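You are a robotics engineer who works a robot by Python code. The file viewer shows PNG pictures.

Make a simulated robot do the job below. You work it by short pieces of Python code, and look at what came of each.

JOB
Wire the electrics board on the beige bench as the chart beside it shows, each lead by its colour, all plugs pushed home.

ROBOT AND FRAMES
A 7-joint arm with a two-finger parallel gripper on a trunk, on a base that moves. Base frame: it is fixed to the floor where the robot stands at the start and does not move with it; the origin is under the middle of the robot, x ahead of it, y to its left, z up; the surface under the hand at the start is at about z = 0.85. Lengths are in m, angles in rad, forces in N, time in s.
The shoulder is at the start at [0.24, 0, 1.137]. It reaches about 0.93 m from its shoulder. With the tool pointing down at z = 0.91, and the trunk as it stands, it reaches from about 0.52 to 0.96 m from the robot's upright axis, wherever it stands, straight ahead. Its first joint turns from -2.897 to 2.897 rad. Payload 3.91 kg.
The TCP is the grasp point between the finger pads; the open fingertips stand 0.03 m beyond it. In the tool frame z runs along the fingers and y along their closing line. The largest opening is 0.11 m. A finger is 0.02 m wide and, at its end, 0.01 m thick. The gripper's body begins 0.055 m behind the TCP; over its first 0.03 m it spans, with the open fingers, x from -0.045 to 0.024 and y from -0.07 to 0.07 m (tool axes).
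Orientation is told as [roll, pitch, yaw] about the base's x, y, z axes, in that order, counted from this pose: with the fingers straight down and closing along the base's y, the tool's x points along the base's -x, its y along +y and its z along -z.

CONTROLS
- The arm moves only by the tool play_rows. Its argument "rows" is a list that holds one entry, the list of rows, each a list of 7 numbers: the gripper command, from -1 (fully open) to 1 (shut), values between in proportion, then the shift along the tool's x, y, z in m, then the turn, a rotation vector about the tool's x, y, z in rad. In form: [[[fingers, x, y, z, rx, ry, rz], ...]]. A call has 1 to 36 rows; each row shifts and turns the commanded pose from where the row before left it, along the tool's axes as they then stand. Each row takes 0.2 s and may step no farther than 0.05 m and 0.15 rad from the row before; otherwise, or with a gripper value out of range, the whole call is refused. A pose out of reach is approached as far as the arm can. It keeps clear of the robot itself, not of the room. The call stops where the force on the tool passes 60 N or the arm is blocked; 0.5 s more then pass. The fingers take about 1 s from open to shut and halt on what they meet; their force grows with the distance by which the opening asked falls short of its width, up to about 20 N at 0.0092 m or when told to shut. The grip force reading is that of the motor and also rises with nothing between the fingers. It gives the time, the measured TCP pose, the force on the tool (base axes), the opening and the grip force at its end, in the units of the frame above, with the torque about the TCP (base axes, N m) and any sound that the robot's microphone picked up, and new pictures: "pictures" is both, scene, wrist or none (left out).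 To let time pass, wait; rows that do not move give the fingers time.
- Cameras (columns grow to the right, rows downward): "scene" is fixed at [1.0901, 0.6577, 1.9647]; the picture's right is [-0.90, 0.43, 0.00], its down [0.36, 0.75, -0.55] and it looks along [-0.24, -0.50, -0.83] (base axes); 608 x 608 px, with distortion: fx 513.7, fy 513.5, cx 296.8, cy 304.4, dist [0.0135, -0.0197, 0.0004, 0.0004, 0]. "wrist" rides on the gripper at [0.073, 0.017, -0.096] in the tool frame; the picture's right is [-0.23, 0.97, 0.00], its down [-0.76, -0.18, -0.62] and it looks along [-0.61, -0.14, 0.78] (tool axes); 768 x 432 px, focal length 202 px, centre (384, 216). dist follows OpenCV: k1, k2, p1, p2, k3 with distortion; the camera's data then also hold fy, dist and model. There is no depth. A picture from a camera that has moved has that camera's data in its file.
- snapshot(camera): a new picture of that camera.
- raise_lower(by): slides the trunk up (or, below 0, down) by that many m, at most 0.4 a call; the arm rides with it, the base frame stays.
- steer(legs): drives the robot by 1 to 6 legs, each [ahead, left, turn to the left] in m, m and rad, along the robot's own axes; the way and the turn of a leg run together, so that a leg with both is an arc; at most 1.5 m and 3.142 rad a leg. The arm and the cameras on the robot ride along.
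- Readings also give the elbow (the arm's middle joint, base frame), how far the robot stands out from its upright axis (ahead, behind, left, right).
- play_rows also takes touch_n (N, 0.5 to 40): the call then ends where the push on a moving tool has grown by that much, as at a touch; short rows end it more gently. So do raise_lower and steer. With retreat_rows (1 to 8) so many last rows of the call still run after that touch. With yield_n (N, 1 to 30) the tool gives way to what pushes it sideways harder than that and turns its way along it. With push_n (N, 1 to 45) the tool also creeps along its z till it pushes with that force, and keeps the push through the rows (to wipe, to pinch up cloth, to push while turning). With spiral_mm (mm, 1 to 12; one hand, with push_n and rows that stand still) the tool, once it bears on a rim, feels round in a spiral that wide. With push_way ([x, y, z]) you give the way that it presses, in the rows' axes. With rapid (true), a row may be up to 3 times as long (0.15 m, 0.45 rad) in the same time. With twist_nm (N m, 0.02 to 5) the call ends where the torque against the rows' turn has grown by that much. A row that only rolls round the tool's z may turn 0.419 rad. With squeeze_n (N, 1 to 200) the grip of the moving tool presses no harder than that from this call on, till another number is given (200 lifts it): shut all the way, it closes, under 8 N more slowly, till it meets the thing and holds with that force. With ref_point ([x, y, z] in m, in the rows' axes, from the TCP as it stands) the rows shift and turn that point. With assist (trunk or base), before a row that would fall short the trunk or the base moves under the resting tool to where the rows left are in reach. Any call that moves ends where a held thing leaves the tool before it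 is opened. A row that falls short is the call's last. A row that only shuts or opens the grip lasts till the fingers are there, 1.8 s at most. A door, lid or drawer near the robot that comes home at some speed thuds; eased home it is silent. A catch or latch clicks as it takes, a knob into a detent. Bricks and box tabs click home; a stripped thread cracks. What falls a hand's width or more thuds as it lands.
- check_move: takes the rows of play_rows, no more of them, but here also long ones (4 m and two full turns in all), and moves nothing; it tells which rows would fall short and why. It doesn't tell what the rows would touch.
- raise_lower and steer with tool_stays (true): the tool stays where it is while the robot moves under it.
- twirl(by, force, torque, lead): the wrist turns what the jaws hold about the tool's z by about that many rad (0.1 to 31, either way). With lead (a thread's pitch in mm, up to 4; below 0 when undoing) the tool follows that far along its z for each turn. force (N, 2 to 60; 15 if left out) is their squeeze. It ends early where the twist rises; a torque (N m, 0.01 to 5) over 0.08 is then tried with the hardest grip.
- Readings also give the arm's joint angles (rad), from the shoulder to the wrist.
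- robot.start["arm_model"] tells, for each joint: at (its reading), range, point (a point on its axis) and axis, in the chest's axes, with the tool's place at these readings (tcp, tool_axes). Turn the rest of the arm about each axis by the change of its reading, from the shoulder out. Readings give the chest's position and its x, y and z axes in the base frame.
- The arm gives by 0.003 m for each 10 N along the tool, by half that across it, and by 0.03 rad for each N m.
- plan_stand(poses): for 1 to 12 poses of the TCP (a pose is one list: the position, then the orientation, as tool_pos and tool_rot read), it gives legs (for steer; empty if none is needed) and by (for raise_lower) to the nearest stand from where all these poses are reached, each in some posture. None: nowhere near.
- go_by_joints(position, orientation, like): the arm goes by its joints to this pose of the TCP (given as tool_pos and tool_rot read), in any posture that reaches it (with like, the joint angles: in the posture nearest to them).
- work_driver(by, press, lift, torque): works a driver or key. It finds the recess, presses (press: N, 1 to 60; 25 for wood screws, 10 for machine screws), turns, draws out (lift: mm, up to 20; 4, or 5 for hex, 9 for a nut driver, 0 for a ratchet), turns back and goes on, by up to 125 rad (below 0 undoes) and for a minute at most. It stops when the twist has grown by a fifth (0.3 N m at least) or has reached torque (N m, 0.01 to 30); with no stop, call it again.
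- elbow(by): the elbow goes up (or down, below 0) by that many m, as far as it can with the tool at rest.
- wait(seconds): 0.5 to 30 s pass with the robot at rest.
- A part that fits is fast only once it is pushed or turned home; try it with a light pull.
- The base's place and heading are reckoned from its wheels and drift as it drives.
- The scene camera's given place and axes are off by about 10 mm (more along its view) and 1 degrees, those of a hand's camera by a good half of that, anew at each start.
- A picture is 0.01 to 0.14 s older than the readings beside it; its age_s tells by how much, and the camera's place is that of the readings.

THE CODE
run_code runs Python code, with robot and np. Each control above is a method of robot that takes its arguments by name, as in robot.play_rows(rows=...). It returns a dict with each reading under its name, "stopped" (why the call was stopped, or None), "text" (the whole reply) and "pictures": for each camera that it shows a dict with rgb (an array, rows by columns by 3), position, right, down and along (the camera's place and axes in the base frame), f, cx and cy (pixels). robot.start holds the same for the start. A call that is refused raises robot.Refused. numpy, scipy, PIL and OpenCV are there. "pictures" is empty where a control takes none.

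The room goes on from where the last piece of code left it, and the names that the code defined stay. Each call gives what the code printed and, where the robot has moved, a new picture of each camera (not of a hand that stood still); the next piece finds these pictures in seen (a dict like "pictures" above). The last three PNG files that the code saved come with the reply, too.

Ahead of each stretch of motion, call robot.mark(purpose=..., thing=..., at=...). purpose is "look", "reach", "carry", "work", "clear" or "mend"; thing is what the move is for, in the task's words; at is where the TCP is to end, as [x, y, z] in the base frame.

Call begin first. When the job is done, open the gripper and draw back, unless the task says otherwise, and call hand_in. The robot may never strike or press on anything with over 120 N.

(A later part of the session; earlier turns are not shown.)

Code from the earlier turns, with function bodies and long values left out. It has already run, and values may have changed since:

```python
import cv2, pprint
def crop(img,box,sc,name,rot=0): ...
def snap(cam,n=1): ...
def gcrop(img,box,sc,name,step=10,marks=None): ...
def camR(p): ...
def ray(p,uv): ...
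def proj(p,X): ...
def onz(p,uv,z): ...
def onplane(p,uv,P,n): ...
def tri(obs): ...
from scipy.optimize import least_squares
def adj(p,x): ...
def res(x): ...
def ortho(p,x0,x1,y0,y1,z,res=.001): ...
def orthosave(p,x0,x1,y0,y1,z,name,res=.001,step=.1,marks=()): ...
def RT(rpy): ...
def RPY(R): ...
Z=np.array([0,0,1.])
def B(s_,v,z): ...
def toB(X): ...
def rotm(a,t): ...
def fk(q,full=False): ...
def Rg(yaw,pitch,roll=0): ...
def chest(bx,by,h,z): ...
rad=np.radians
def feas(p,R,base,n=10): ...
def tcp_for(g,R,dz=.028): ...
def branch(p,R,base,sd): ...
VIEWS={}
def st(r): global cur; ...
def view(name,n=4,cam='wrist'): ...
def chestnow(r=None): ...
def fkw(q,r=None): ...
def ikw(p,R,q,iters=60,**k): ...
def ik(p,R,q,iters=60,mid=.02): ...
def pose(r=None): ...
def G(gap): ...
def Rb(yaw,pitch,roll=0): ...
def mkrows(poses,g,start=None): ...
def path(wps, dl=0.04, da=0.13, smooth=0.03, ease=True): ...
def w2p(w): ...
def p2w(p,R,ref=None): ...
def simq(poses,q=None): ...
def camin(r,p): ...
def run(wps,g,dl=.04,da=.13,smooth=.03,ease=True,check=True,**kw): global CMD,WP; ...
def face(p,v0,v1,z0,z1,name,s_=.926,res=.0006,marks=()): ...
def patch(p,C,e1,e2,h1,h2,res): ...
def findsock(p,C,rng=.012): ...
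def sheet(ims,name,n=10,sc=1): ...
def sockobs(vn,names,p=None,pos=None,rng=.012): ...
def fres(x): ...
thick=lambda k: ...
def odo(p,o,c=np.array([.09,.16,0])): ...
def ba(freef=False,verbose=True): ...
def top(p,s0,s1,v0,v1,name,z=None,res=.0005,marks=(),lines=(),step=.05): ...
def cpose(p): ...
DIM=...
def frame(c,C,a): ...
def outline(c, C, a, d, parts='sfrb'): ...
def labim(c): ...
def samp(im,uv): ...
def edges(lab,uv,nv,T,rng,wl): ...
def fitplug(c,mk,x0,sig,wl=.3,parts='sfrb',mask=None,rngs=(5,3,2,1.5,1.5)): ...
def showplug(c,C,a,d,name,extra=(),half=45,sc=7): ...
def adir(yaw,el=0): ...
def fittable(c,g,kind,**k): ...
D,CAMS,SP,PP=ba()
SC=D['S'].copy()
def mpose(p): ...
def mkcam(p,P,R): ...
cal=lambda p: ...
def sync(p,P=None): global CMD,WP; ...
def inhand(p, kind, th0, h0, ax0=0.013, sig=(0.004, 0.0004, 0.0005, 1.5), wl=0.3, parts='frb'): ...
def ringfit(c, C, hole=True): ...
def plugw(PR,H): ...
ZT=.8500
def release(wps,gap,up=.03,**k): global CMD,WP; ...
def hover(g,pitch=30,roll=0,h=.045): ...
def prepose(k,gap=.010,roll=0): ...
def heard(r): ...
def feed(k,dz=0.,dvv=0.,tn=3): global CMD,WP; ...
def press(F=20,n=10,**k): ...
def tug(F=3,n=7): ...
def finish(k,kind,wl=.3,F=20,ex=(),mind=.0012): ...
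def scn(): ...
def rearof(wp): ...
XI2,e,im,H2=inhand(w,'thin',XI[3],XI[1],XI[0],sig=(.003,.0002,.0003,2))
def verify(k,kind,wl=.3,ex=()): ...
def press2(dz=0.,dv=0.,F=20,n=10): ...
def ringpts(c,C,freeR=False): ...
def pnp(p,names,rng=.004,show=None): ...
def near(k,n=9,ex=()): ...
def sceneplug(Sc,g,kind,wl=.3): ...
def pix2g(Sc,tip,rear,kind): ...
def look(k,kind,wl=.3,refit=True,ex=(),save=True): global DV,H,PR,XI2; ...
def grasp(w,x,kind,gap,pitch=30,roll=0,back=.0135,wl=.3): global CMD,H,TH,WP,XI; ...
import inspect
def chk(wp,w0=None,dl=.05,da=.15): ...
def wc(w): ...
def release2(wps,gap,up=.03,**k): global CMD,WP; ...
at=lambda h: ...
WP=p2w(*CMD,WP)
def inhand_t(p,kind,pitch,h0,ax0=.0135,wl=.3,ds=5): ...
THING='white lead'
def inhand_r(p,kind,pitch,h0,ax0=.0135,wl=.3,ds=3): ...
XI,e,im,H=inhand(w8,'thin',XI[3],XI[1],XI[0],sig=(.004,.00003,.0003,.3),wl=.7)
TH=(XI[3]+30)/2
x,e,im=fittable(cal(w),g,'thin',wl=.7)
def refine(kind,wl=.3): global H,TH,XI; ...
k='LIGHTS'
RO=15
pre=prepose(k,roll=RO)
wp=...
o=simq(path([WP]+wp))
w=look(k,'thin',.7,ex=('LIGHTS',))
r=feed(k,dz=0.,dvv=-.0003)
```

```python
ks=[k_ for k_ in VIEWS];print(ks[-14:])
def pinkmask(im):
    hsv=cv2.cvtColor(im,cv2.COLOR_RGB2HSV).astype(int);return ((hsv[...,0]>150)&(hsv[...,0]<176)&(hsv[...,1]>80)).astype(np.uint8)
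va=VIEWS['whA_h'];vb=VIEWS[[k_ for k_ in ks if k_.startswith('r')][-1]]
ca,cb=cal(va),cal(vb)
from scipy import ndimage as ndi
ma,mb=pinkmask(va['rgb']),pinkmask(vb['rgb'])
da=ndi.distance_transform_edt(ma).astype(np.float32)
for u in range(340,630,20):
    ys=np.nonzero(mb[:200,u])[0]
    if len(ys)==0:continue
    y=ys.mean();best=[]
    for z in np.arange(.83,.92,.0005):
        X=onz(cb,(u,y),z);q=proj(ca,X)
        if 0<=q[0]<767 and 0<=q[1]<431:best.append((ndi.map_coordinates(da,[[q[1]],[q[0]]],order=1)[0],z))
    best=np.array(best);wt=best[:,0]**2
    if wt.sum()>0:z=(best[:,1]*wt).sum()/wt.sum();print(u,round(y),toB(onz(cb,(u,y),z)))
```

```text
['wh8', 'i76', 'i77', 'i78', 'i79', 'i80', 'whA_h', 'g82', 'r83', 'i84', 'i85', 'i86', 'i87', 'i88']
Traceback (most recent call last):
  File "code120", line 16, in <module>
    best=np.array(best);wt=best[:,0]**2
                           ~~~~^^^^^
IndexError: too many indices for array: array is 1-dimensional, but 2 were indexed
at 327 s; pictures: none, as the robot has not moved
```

```python
for u in range(340,630,20):
    ys=np.nonzero(mb[:200,u])[0]
    if len(ys)==0:continue
    y=ys.mean();best=[]
    for z in np.arange(.83,.92,.0005):
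        X=onz(cb,(u,y),z);q=proj(ca,X)
        if 0<=q[0]<767 and 0<=q[1]<431:best.append((ndi.map_coordinates(da,[[q[1]],[q[0]]],order=1)[0],z))
    if not best:continue
    best=np.array(best);wt=best[:,0]**2
    if wt.sum()>0:z=(best[:,1]*wt).sum()/wt.sum();print(u,round(y),toB(onz(cb,(u,y),z)))
gcrop(vb['rgb'],(480,120,660,220),6,'a.png',20)
```

```text
380 76 [ 0.6906 -0.0802  0.8792]
400 96 [ 0.6849 -0.0781  0.8793]
420 110 [ 0.6782 -0.0761  0.8786]
440 123 [ 0.6706 -0.0745  0.8781]
460 134 [ 0.6617 -0.0729  0.8777]
480 143 [ 0.6513 -0.0717  0.8766]
500 150 [ 0.6395 -0.0708  0.8753]
520 153 [ 0.6296 -0.072   0.8752]
540 151 [ 0.6202 -0.0745  0.8738]
560 151 [ 0.6063 -0.076   0.8712]
580 156 [ 0.5885 -0.0765  0.8697]
600 162 [ 0.562  -0.0762  0.8664]
620 174 [ 0.5063 -0.0714  0.8597]
at 327 s; pictures: a.png
```

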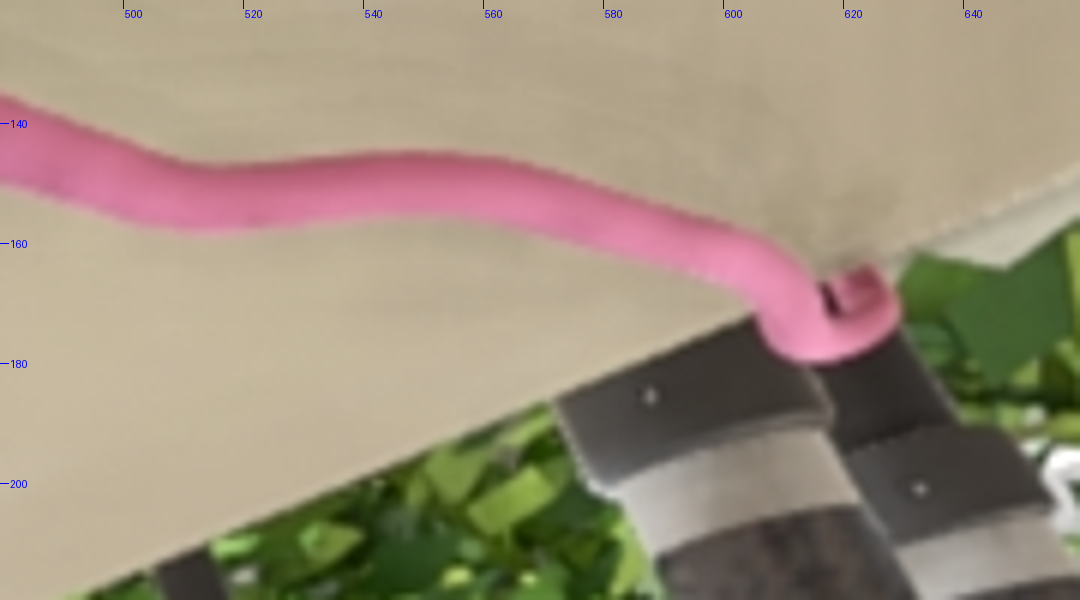

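```python
THING='pink lead'
hv=[.485,-.067,ZT+.05,170,15,0]
mid=[[.84,.02,1.10,0,27,12],[.70,-.03,1.07,50,18,0],[.56,-.06,.97,135,15,0]]
o=simq(path([WP]+mid+[hv]));print(o[:,7].max(),o[-1].round(2))
robot.mark(purpose='mend',thing=THING,at=list(w2p(hv)[0]))
r=release(mid+[hv],.018,up=.03,smooth=.025)
w=view('piB_e',6);Sc=adj(snap('scene',8),SC);gcrop(Sc['rgb'],(335,195,405,265),12,'b.png',5)
gcrop(w['rgb'],(300,60,480,230),5,'a.png',20)
```

```text
1.4090686840324347e-12 [-0.34  1.77  1.7   2.28  1.23  1.31 -1.68  0.    0.63  0.26  1.2 ]
t 333.0 stop None | tcpB [ 0.4891 -0.0681  0.9312] F [0.3, 0.6, 0.0] gap 0.0181 0.1 | q [-0.332, 1.862, 1.726, 2.288, 1.166, 1.234, -1.653] elbowB [0.63 0.26 1.23]
err mm [-3.1  0.2  4.2]
at 333 s; pictures: scene, wrist, b.png, a.png
```

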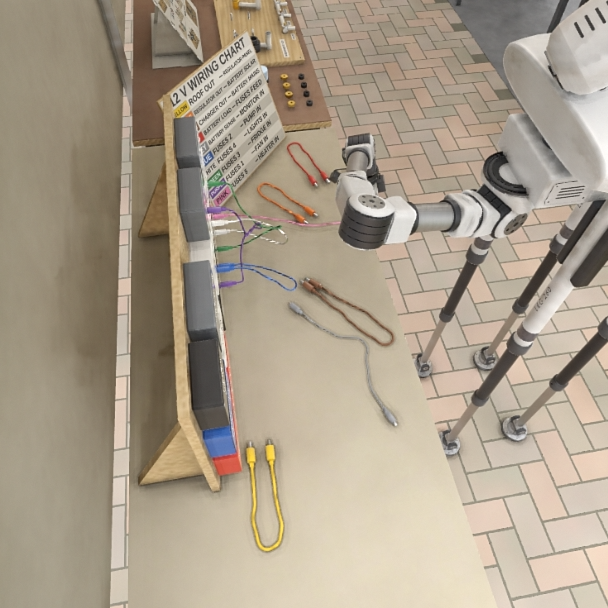

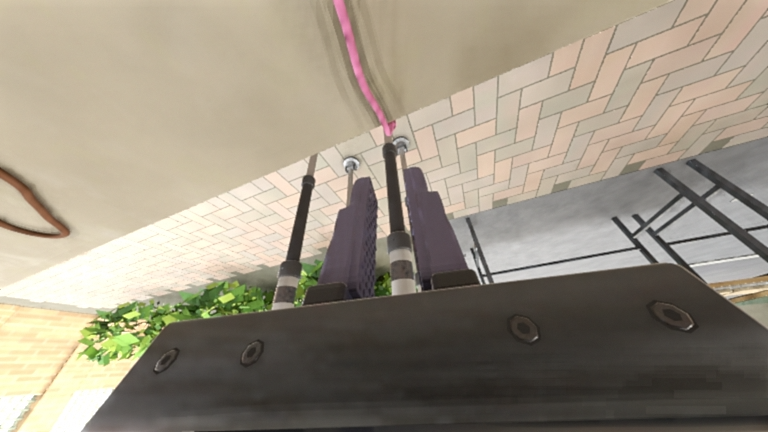

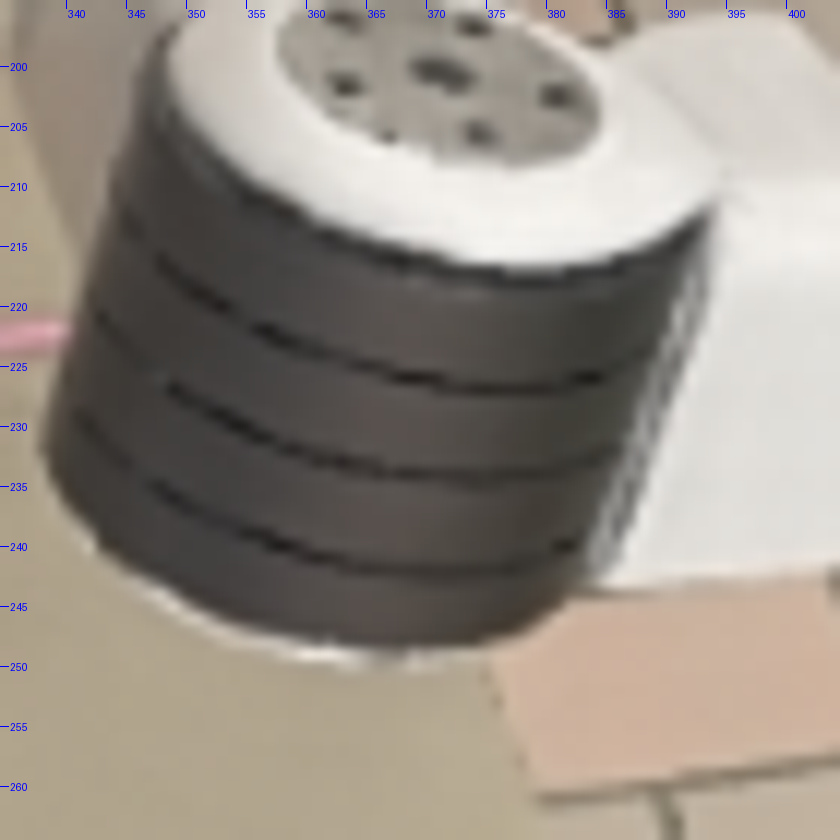

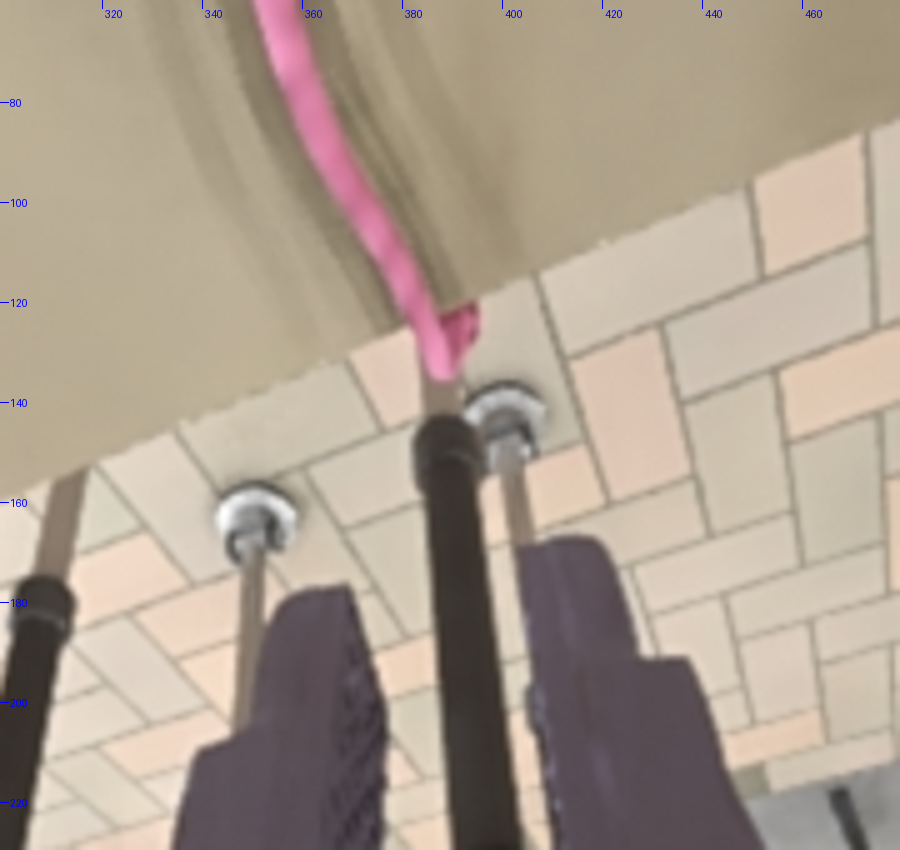

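```python
c=cal(w);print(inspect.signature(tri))
mc=pinkmask(w['rgb']);db=ndi.distance_transform_edt(mb).astype(np.float32)
for y in range(40,135,10):
    us=np.nonzero(mc[y,330:391])[0]+330
    u=us.mean();best=[]
    for z in np.arange(.82,.89,.0005):
        X=onz(c,(u,y),z);q=proj(cb,X);best.append((ndi.map_coordinates(db,[[q[1]],[q[0]]],order=1)[0],z))
    best=np.array(best);wt=best[:,0]**2
    if wt.sum()>0:z=(best[:,1]*wt).sum()/wt.sum();print(y,round(u,1),toB(onz(c,(u,y),z)))
print(toB(onz(c,(380,123),ZT)))
```

```text
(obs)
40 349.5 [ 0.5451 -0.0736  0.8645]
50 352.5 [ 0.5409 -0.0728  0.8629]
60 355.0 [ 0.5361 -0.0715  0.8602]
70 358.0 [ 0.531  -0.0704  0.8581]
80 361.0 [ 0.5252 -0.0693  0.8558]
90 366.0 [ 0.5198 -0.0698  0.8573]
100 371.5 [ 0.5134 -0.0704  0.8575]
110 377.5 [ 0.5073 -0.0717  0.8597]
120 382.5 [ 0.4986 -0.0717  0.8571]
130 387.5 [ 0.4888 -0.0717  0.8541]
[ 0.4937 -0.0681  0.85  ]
at 333 s; pictures: none, as the robot has not moved
```

```python
sync(w)
at=lambda h:[.504,-.0715,ZT+h,178,15,0]
ps=path([WP,at(.025),at(.010)],.007,.04,.004,False)+path([at(.010),at(.0045)],.0018,.1,0,False)
robot.mark(purpose='mend',thing=THING,at=list(w2p(at(.005))[0]))
r=st(robot.play_rows(rows=[mkrows(ps,G(.018))],touch_n=2.5))
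r=st(robot.play_rows(rows=[[[1,0,0,0,0,0,0]]]))
CMD=pose();WP=p2w(*CMD,WP);print(WP)
if .0015<r['finger_gap']<.005:
    wp=[[.505,-.068,ZT+.105,175,18,0],[.535,.0,ZT+.115,140,20,0],[.568,.05,ZT+.09,115,20,0],[.575,.025,ZT+.04,112,20,0],[.584,-.005,ZT+.0075,112,16,0]]
    robot.mark(purpose='mend',thing=THING,at=list(w2p(wp[-1])[0]))
    r=run(wp,1,dl=.022,da=.12,smooth=.012)
    w=view('piB_l',4)
```

```text
t 336.1 stop None | tcpB [ 0.5108 -0.0719  0.8818] F [-0.6, 0.2, 0.3] gap 0.0181 0.0 | q [-0.319, 1.806, 1.857, 2.229, 1.265, 1.147, -1.728] elbowB [0.64 0.26 1.21]
t 337.1 stop None | tcpB [ 0.5109 -0.0719  0.8816] F [-0.6, -0.1, -0.3] gap 0.003 20.0 | q [-0.319, 1.806, 1.857, 2.229, 1.267, 1.147, -1.726] elbowB [0.64 0.26 1.21]
[  0.5034  -0.0716   0.8546 177.8456  15.5272  -0.1104]
t 341.3 stop None | tcpB [ 0.5882 -0.0126  0.8834] F [0.3, 0.7, -0.6] gap 0.003 19.5 | q [-0.403, 1.67, 1.787, 2.143, 1.461, 1.571, -0.538] elbowB [0.63 0.29 1.17]
err mm [ 1.3 -0.4 -1. ] mrad [-4. -2.  4.]
at 341 s; pictures: scene, wrist
```

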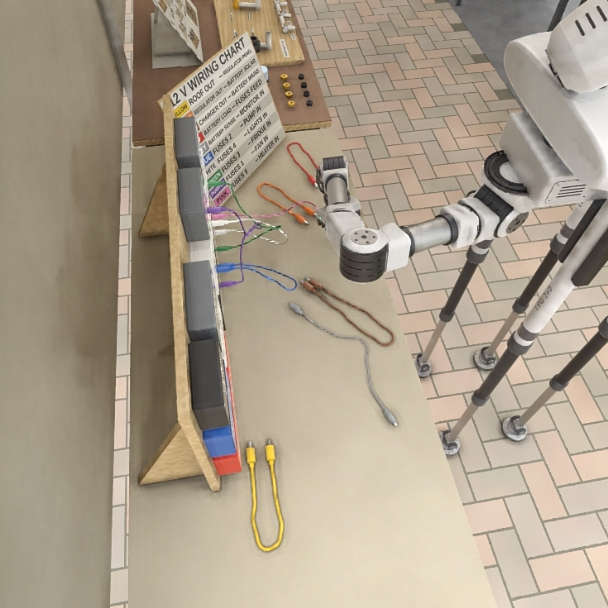

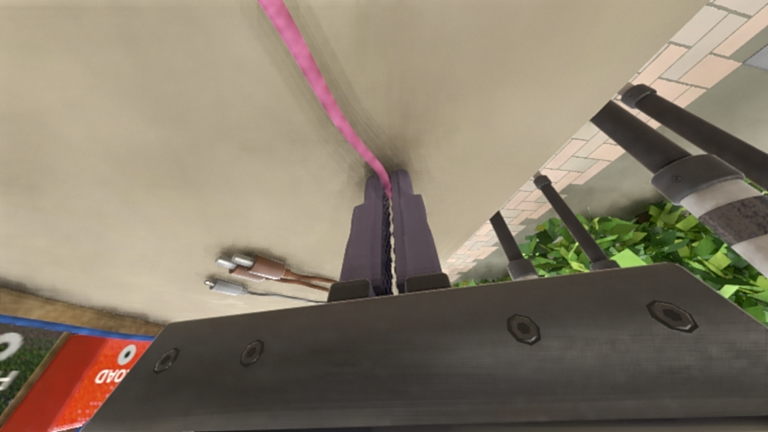

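```python
g=(.548,.075,114);hv=hover(g,30,0,.048)
robot.mark(purpose='reach',thing=THING,at=list(w2p(hv)[0]))
r=release2([hv],.024,up=.03,dl=.025,smooth=.01)
w=view('piB_h',6);top(cal(w),.48,.64,-.04,.14,'a.png',res=.0002,step=.01)
```

```text
t 343.9 stop None | tcpB [0.5599 0.0483 0.9239] F [0.7, -0.9, -0.1] gap 0.0243 0.0 | q [-0.449, 1.789, 1.784, 2.208, 1.243, 1.714, -0.553] elbowB [0.62 0.3  1.21]
at 344 s; pictures: scene, wrist, a.png
```

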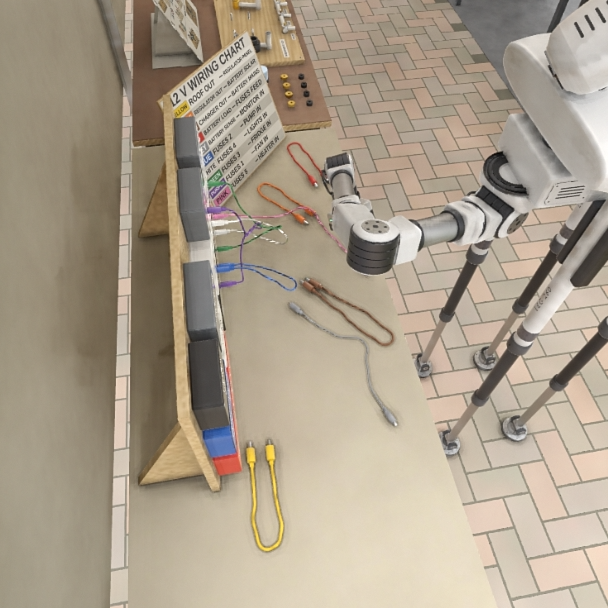

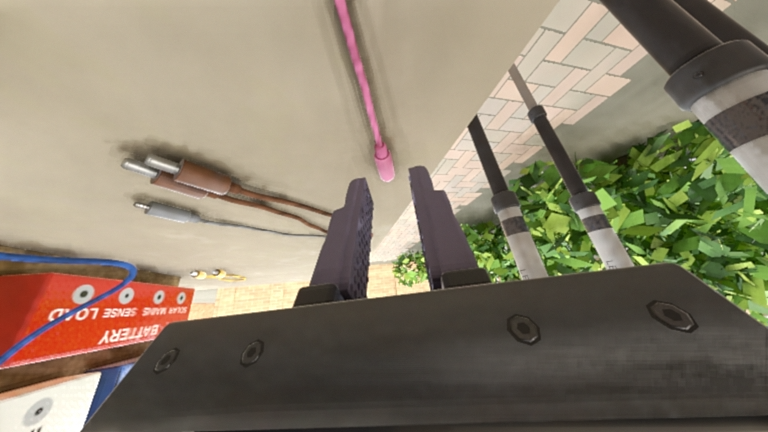

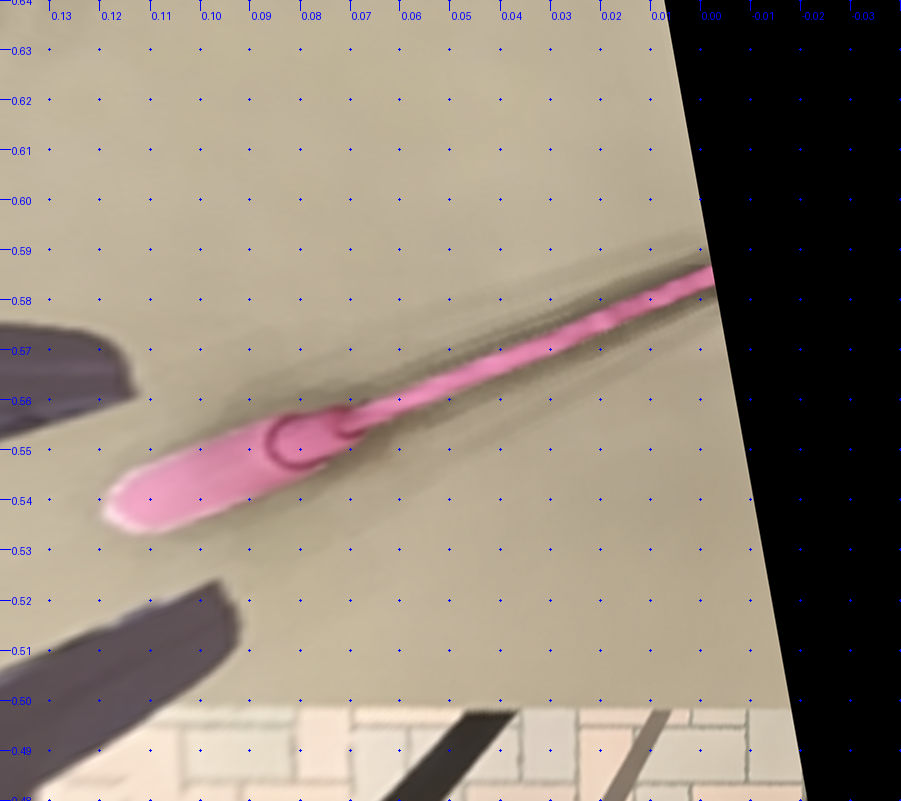

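```python
x,e,im=fittable(cal(w),(.541,.108,110),'thin');print(x,e)
w=grasp(w,x,'thin',.024,pitch=30)
refine('thin')
k='HEATER';RO=0;pre=prepose(k,roll=RO);print(pre)
wp=[[.555,.085,ZT+.08,105,30,0],[.59,.0,1.12,65,28,0],[.67,-.04,1.235,20,30,0],[.78,-.058,1.215,0,TH,RO],[.865,pre[1],pre[2]+.002,0,TH,RO],pre]
o=simq(path([WP]+wp));print(o[:,7].max(),o[:,1].max(),o[:,3].max(),o[:,5].max());chk(wp)
```

```text
[  0.541    0.1074 111.187 ] 0.364802743568387
t 348.3 stop stopped in row 20: the force on the tool changed by as much as was asked; the commanded pose now lies on the row's line, as far along as the tool got | tcpB [0.5487 0.0804 0.8815] F [-1.2, 0.0, 0.1] gap 0.0243 0.0 | q [-0.501, 1.749, 1.895, 2.274, 1.365, 1.665, -0.529] elbowB [0.62 0.32 1.19]
tip height 0.0074 expected 0.0065
t 349.1 stop None | tcpB [0.5487 0.0804 0.8814] F [0.7, 0.0, 0.7] gap 0.0123 19.7 | q [-0.503, 1.749, 1.895, 2.274, 1.365, 1.665, -0.529] elbowB [0.62 0.32 1.19]
inhand [ 0.0143  0.0001 -0.0002 27.9869] 0.4 WP [  0.544    0.0937   0.8569 111.6987  30.4265   0.1012]
rest-fit [ 0.0132  0.0008  0.     27.9884] 0.4
XI [ 0.0138  0.0004 -0.     27.9624] TH 28.783766561258105
[np.float64(0.897316825169993), np.float64(-0.059948674834228936), np.float64(1.1631699078086515), 0, np.float64(28.783766561258105), 0]
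4.986357631388754e-13 2.14607588545781 2.2850512467194166 2.0051764074036384
18 every row is in reach
at 349 s; pictures: scene, wrist, a.png
```

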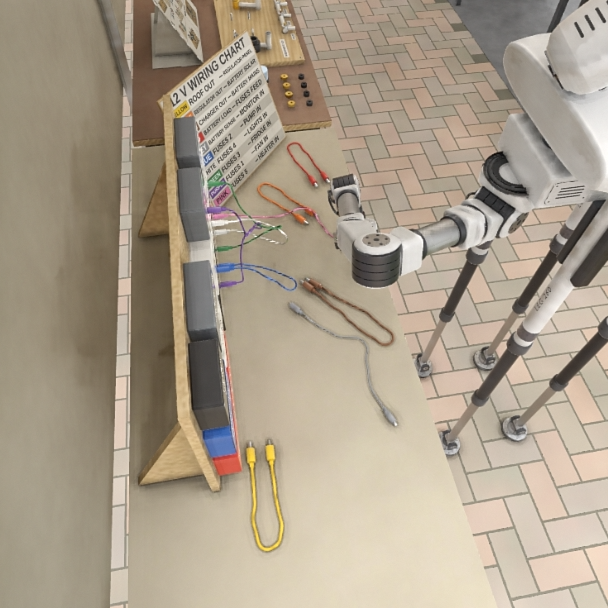

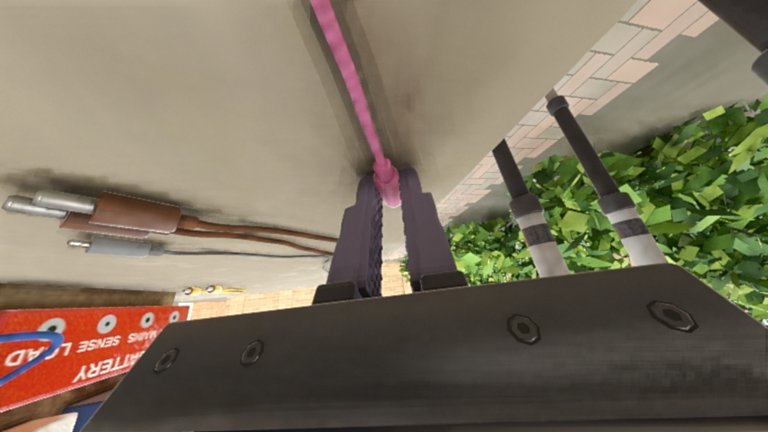

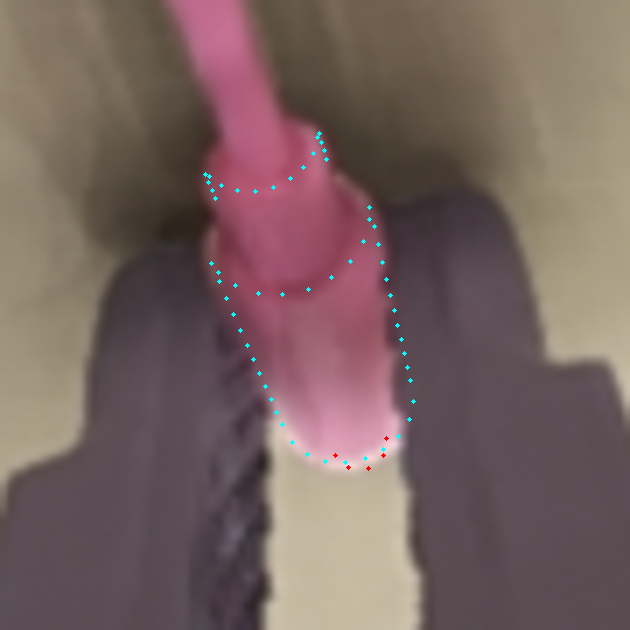

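```python
VB=[k_ for k_ in VIEWS if k_.startswith('r')][-1];print(VB)
robot.mark(purpose='carry',thing=THING,at=list(w2p(pre)[0]))
r=run(wp[:-1],1,dl=.032,da=.13,smooth=.025)
if not r['stopped']:
    r=run([pre],1,dl=.012,smooth=0,touch_n=5)
w=look(k,'thin')
```

```text
r93
t 354.2 stop None | tcpB [ 0.8522 -0.0618  1.1895] F [-0.5, -0.5, 0.0] gap 0.0123 19.4 | q [-0.335, 1.913, 1.316, 1.504, 1.714, 1.658, 1.967] elbowB [0.62 0.26 1.27]
err mm [ 0.7 -1.9 -0.2] mrad [ 3. -2. -2.]
t 356.0 stop None | tcpB [ 0.8824 -0.0606  1.1886] F [-0.1, 0.5, -0.4] gap 0.0123 20.1 | q [-0.291, 1.894, 1.332, 1.388, 1.749, 1.641, 2.047] elbowB [0.62 0.24 1.26]
err mm [-1.4 -0.6  0.9] mrad [ 3.  0. -2.]
pnp d mm [ 0.5  0.7 -0.1] mrad [-0.6  1.8  1. ] {'HEATER': (24, 0.3), 'FRIDGE': (35, 0.4), 'LIGHTS': (31, 0.2), 'FAN': (52, 0.2), 'F4': (40, 0.2), 'F3': (33, 0.2), 'PUMP': (34, 0.2)}
inhand change [-0.5 -0.  -0.2 -1.7] 0.51 | tip-socket mm [-11.3  -0.7   1.4] shoulder [-21.   -0.7   1. ] axis [ 0.9991 -0.0015  0.0432]
at 356 s; pictures: scene, wrist, a.png
```

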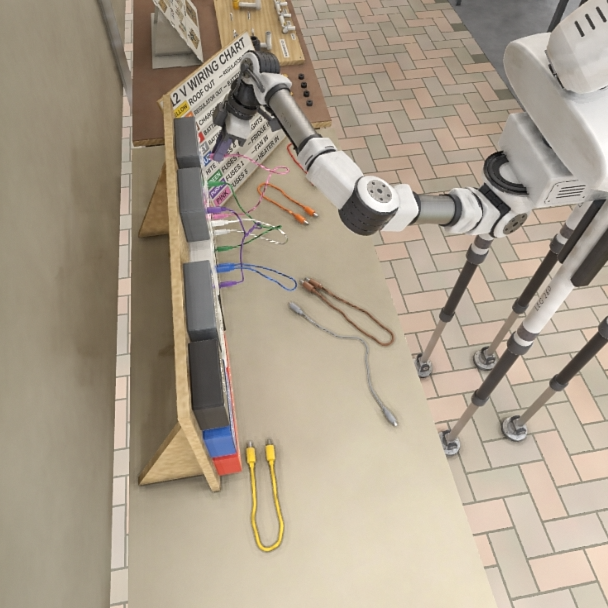

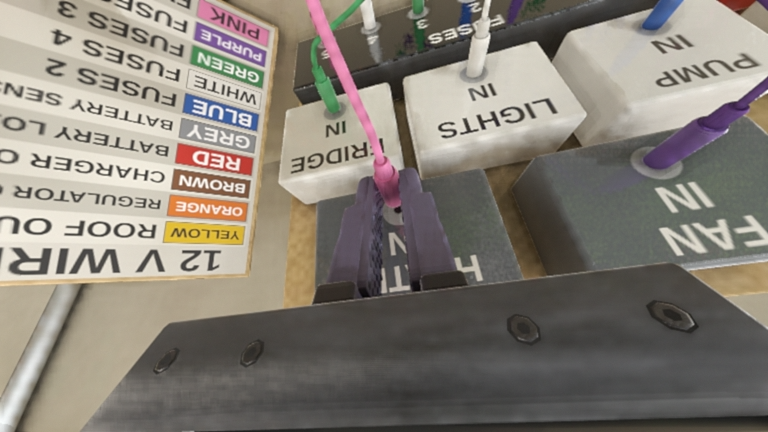

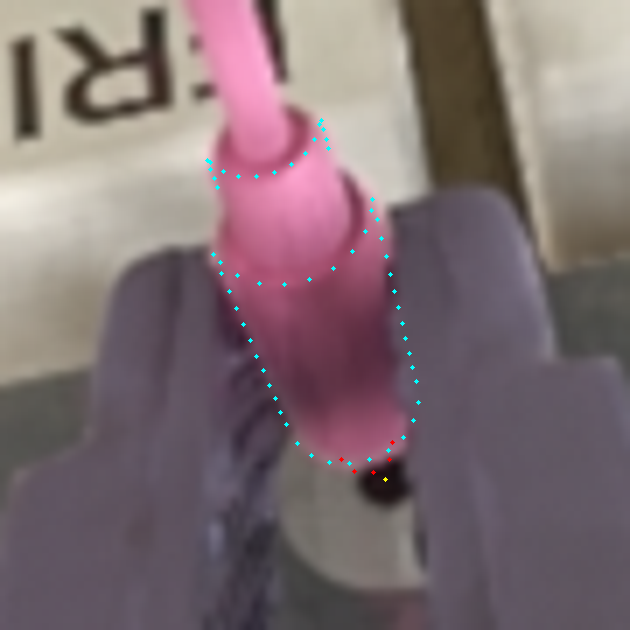

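```python
def feed2(k,dz=0.,dvv=0.,tn=3,gain=.7):
    global CMD,WP
    W_=WP.copy();Lp=H[2]['Lp'];tip=H[0]+H[1]*Lp
    W2=W_.copy();W2[4]+=gain*(XI2[3]-W_[4])
    t=lambda w_:toB(w2p(w_)[0]+w2p(w_)[1]@tip)
    dv=DV+[0,dvv,dz]+t(W2)-t(W_)
    a=W2+[max(0,-dv[0]-.003),-dv[1],-dv[2],0,0,0];b=W2+[-dv[0]+Lp+.002,-dv[1],-dv[2],0,0,0]
    ps=path([W_,a],.002,.012,0,False)+path([a,b],.001,.1,0,False)
    robot.mark(purpose='work',thing=THING,at=list(w2p(b)[0]))
    return st(robot.play_rows(rows=[mkrows(ps[:36],1)],touch_n=tn))
r=feed2(k,dz=-.0002)
ok=finish(k,'thin',mind=.0003)
```

```text
t 358.8 stop stopped in row 12: the force on the tool changed by as much as was asked; the commanded pose now lies on the row's line, as far along as the tool got | tcpB [ 0.8963 -0.0604  1.189 ] F [0.3, -1.1, -0.7] gap 0.0123 20.4 | q [-0.262, 1.89, 1.34, 1.307, 1.737, 1.641, 2.098] elbowB [0.63 0.23 1.26]
pnp d mm [ 0.7  0.2 -0.6] mrad [-1.4  2.4  0.2] {'HEATER': (14, 0.4), 'FRIDGE': (41, 0.3), 'LIGHTS': (37, 0.3), 'FAN': (52, 0.3), 'F4': (32, 0.2), 'F5': (13, 0.3), 'F3': (26, 0.3), 'PUMP': (36, 0.2)}
inhand change [-0.2 -0.  -0.1 -6.1] 0.5 | tip-socket mm [2.3 0.1 1.1] shoulder [-7.4  0.1  0.2] axis [ 0.9957 -0.0019  0.0923]
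t 360.9 stop None | tcpB [ 0.9059 -0.0606  1.1887] F [-15.6, 7.8, -0.6] gap 0.0123 20.5 | q [-0.229, 1.89, 1.354, 1.23, 1.73, 1.644, 2.142] elbowB [0.63 0.22 1.25]
  press: F [-17.1   3.3  -0.6] heard snap []
pnp d mm [ 0.7  0.1 -0.1] mrad [-1.1  2.8  0.5] {'FRIDGE': (41, 0.3), 'LIGHTS': (32, 0.3), 'FAN': (51, 0.3), 'F4': (32, 0.3), 'F5': (13, 0.2)}
inhand change [-1.6  0.  -0.1 -3.7] 0.41 | tip-socket mm [10.5 -0.1  0.4] shoulder [ 0.8 -0.1  0.1] axis [0.9995 0.0011 0.0312]
t 362.6 stop None | tcpB [ 0.9048 -0.0608  1.1881] F [1.9, -1.4, 2.0] gap 0.0123 20.3 | q [-0.251, 1.892, 1.351, 1.274, 1.742, 1.627, 2.119] elbowB [0.62 0.23 1.26]
  pull: F [ 2.2 -0.8  2. ] heard None
pnp d mm [-0.1  1.   0.5] mrad [0.9 1.8 0.1] {'FRIDGE': (37, 0.2), 'LIGHTS': (38, 0.2), 'FAN': (44, 0.2), 'F4': (34, 0.2), 'F5': (16, 0.2)}
inhand change [-1.2 -0.  -0.2 -4.2] 0.43 | tip-socket mm [9.8 0.  0.9] shoulder [0.2 0.  0.2] axis [ 0.9979 -0.0022  0.0651]
HEATER HOLDS
at 363 s; pictures: scene, wrist, a.png
```

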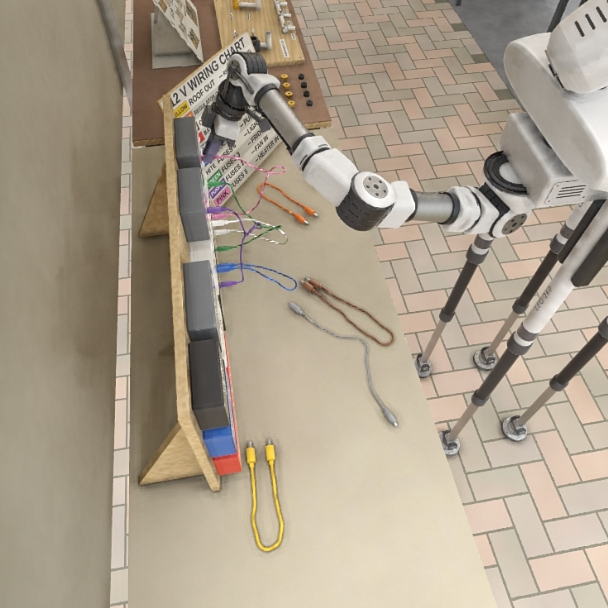

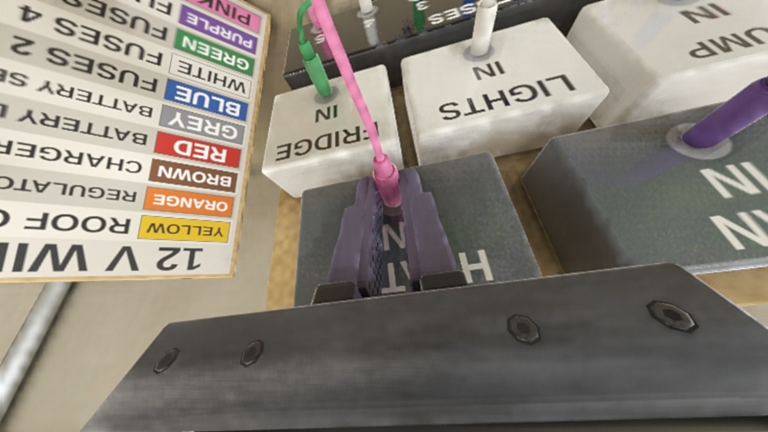

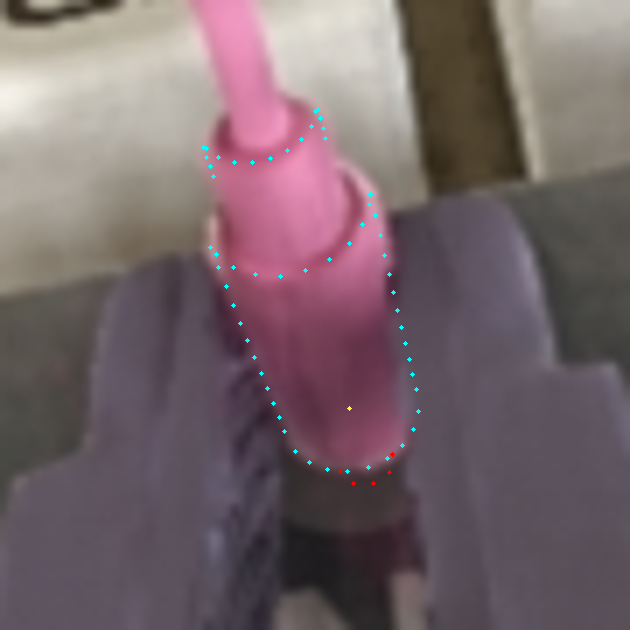

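```python
print(DIM)
gcrop(VIEWS['r93']['rgb'],(0,170,220,260),6.5,'a.png',20)
gcrop(VIEWS['piB_h']['rgb'],(110,135,250,215),9,'b.png',10)
gcrop(VIEWS['brown_a']['rgb'],(490,80,610,190),8,'c.png',10)
```

```text
{'thin': {'r': 0.0065, 'L': 0.03, 'rb': 0.0043, 'Lb': 0.01, 'rp': 0.00275, 'Lp': 0.0097}, 'thick': {'r': 0.009, 'L': 0.034, 'rb': 0.006, 'Lb': 0.012, 'rp': 0.004, 'Lp': 0.013}}
at 363 s; pictures: a.png, b.png, c.png
```

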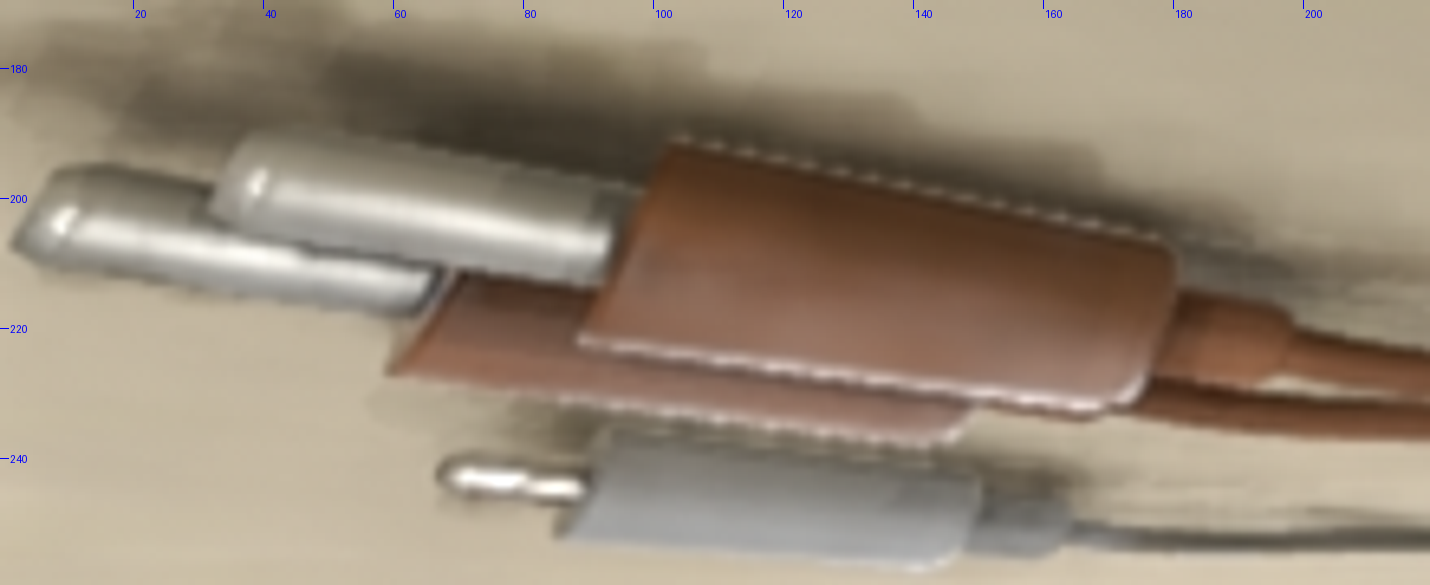

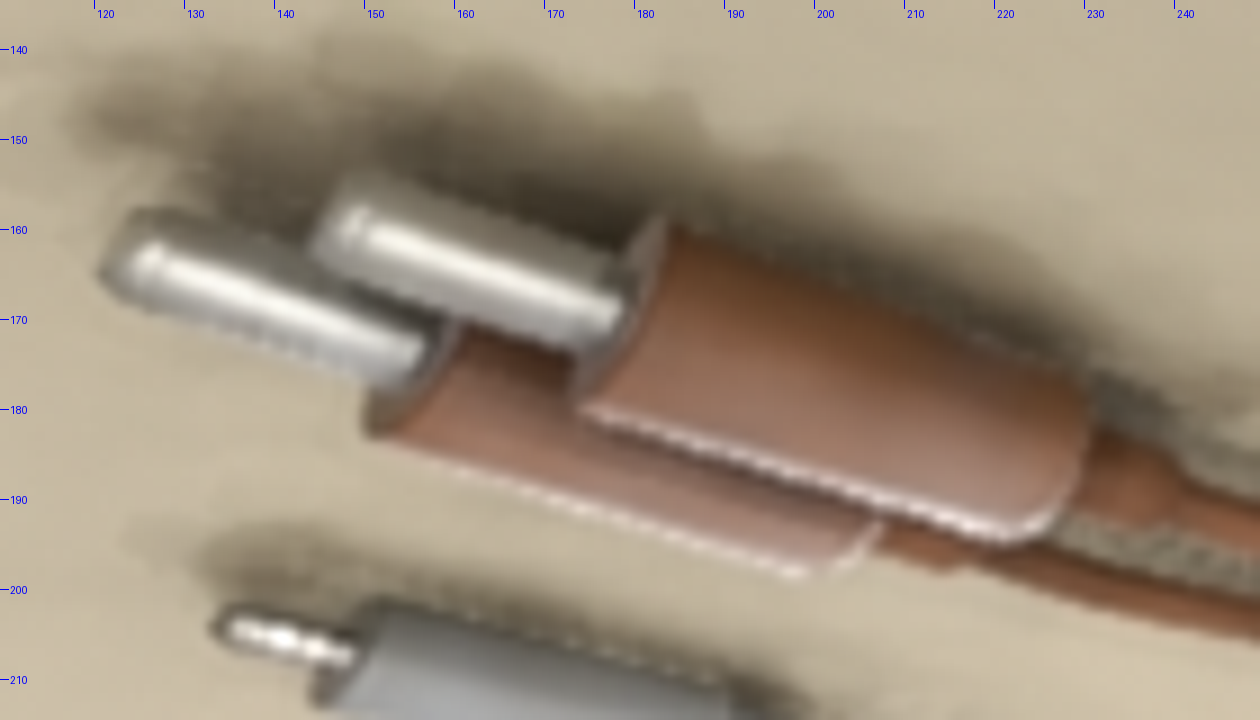

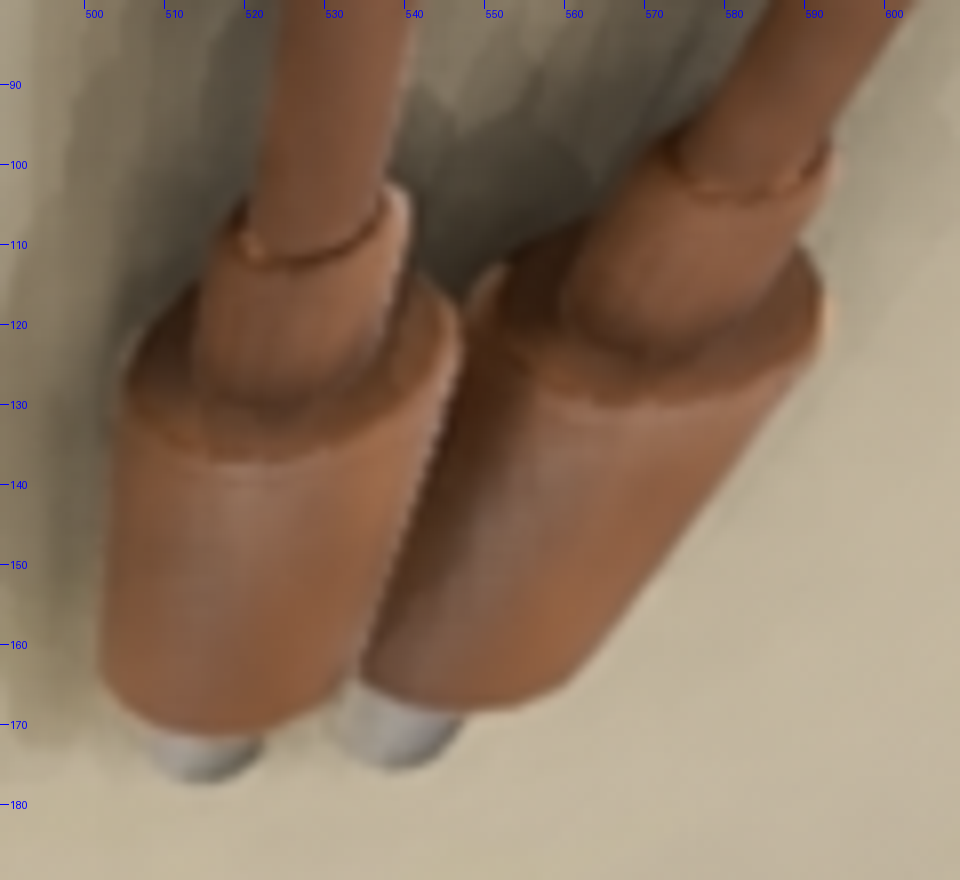

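```python
obs=[]
def add(vn,org,sc,part,pts):
    c=cal(VIEWS[vn])
    for X,Y in pts:
        uv=(org[0]+X/sc-.5,org[1]+Y/sc-.5);d=np.array([(uv[0]-c['cx'])/c['f'],(uv[1]-c['cy'])/c['f'],1])@camR(c).T;obs.append((vn,part,np.array(c['position']),d/np.linalg.norm(d)))
a_=('r93',(0,170),6.5)
add(*a_,'side',[(700,142),(900,185),(1120,232),(600,350),(850,385),(1080,412)]);add(*a_,'front',[(672,143),(628,240),(582,340)]);add(*a_,'rear',[(1178,275),(1165,340),(1140,395)])
add(*a_,'pin',[(300,135),(450,160),(600,185),(300,240),(450,262),(580,280)]);add(*a_,'tip',[(225,165),(212,205)]);add(*a_,'boot',[(1200,290),(1270,300),(1180,378),(1250,385)]);add(*a_,'bend',[(1295,320),(1285,360)])
a_=('piB_h',(110,135),9)
add(*a_,'side',[(720,245),(870,300),(1030,360),(620,422),(800,478),(980,538)]);add(*a_,'front',[(668,240),(645,325),(585,400),(630,255),(575,370)]);add(*a_,'rear',[(1092,420),(1078,490),(1040,533)])
add(*a_,'pin',[(420,180),(520,215),(600,245),(370,290),(470,322),(560,350)]);add(*a_,'tip',[(335,190),(312,240)])
a_=('brown_a',(490,80),8)
add(*a_,'side',[(120,420),(108,560),(100,650),(455,370),(410,520),(365,640)]);add(*a_,'front',[(120,702),(210,736),(300,715)]);add(*a_,'rear',[(150,435),(240,462),(350,440),(430,385)]);add(*a_,'boot',[(205,290),(193,380),(400,260),(380,350)])
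vs=['r93','piB_h','brown_a']
def resb(x):
    s,v,z,yw,tl,r,L,rb,Lb,rp,Lp,rt=x[:12];a=adir(yw)*np.cos(rad(tl))+Z*np.sin(rad(tl));out=[]
    for vn,part,o,d in obs:
        C=B(s,v,z)+x[12+3*vs.index(vn):15+3*vs.index(vn)]
        if part in('side','pin','boot'):
            n=np.cross(a,d);n/=np.linalg.norm(n);out.append(abs((o-C)@n)-{'side':r,'pin':rp,'boot':rb}[part])
        else:
            u,rr={'front':(0,r),'rear':(-L,r),'tip':(Lp,rt),'bend':(-L-Lb,rb)}[part]
            e1=np.cross(a,Z);e1/=np.linalg.norm(e1);e2=np.cross(a,e1);ph=np.linspace(0,2*np.pi,1440)
            P=C+a*u+rr*(np.cos(ph)[:,None]*e1+np.sin(ph)[:,None]*e2)-o;out.append(np.linalg.norm(np.cross(P,d),axis=1).min())
    return np.r_[np.array(out)/.0002,x[12:]/.0007,(z-ZT-r)/.0004,(rt-(rp-.001))/.0003,tl/2]
x0=np.r_[.70,.105,ZT+.009,-42,0,.009,.032,.005,.01,.0045,.016,.0035,np.zeros(9)]
f=least_squares(resb,x0,x_scale=np.r_[[.001]*3,2,2,[.001]*16],loss='soft_l1');print(f.x[:5],(f.x[5:]*1000).round(2),np.sqrt(np.mean(f.fun**2)))
```

```text
[  0.6962   0.1072   0.8585 -44.7374  -0.7156] [ 8.31 31.61  4.42  9.09  4.05 16.16  3.06 -0.5   0.68  0.36  0.19 -0.25  0.78  0.23 -0.27 -0.24] 1.8881459817437145
at 363 s; pictures: none, as the robot has not moved
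```

```python
DIM['thick']=dict(r=.0084,L=.032,rb=.0047,Lb=.010,rp=.004,Lp=.016)
for k_ in ('FEED','LOAD','SENSE','MAINS','SOLAR','MONITOR','REGOUT','PANEL','CHARGER','ROOF'):
    p=toB(SP[k_]);s_=''
    for ro in(-40,-25,0,25,40):
        e=[p[0]-.012,p[1],p[2],0,30,ro]
        o=simq(path([WP,[.72,0,1.15,0,30,0],[.75,p[1],p[2]+.03,0,30,ro],e]));s_+=' | %d: q7 %.2f q6 %.2f e%.0f'%(ro,o[-1,6],o[-1,5],o[-1,7])
    print(k_,s_)
Sc=adj(snap('scene',8),SC);top(Sc,.45,.95,-.5,.65,'a.png',res=.0008)
```

```text
FEED  | -40: q7 2.54 q6 0.98 e0 | -25: q7 2.39 q6 1.02 e0 | 0: q7 2.21 q6 1.17 e0 | 25: q7 2.11 q6 1.39 e0 | 40: q7 2.10 q6 1.52 e0
LOAD  | -40: q7 2.91 q6 1.16 e0 | -25: q7 2.80 q6 1.10 e0 | 0: q7 2.56 q6 1.10 e0 | 25: q7 2.36 q6 1.25 e0 | 40: q7 2.28 q6 1.37 e0
SENSE  | -40: q7 3.00 q6 1.40 e34 | -25: q7 2.98 q6 1.16 e0 | 0: q7 2.74 q6 1.08 e0 | 25: q7 2.49 q6 1.17 e0 | 40: q7 2.38 q6 1.29 e0
MAINS  | -40: q7 3.00 q6 1.36 e73 | -25: q7 3.00 q6 1.32 e60 | 0: q7 2.94 q6 1.07 e0 | 25: q7 2.64 q6 1.08 e0 | 40: q7 2.50 q6 1.18 e0
SOLAR  | -40: q7 3.00 q6 1.37 e155 | -25: q7 3.00 q6 1.32 e102 | 0: q7 3.00 q6 1.01 e65 | 25: q7 2.80 q6 0.98 e0 | 40: q7 2.61 q6 1.06 e0
MONITOR  | -40: q7 2.78 q6 1.32 e0 | -25: q7 2.74 q6 1.31 e0 | 0: q7 2.64 q6 1.31 e0 | 25: q7 2.53 q6 1.40 e0 | 40: q7 2.47 q6 1.48 e0
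REGOUT  | -40: q7 3.00 q6 1.53 e52 | -25: q7 3.00 q6 1.40 e50 | 0: q7 2.99 q6 1.29 e0 | 25: q7 2.81 q6 1.25 e0 | 40: q7 2.70 q6 1.29 e0
PANEL  | -40: q7 3.00 q6 1.53 e117 | -25: q7 3.00 q6 1.43 e121 | 0: q7 3.00 q6 1.15 e69 | 25: q7 2.98 q6 1.17 e0 | 40: q7 2.83 q6 1.17 e0
CHARGER  | -40: q7 2.77 q6 1.49 e0 | -25: q7 2.78 q6 1.49 e0 | 0: q7 2.77 q6 1.49 e0 | 25: q7 2.73 q6 1.52 e0 | 40: q7 2.71 q6 1.55 e0
ROOF  | -40: q7 3.00 q6 1.70 e62 | -25: q7 3.00 q6 1.61 e62 | 0: q7 3.00 q6 1.52 e69 | 25: q7 3.00 q6 1.09 e27 | 40: q7 2.99 q6 1.34 e0
at 363 s; pictures: a.png
```

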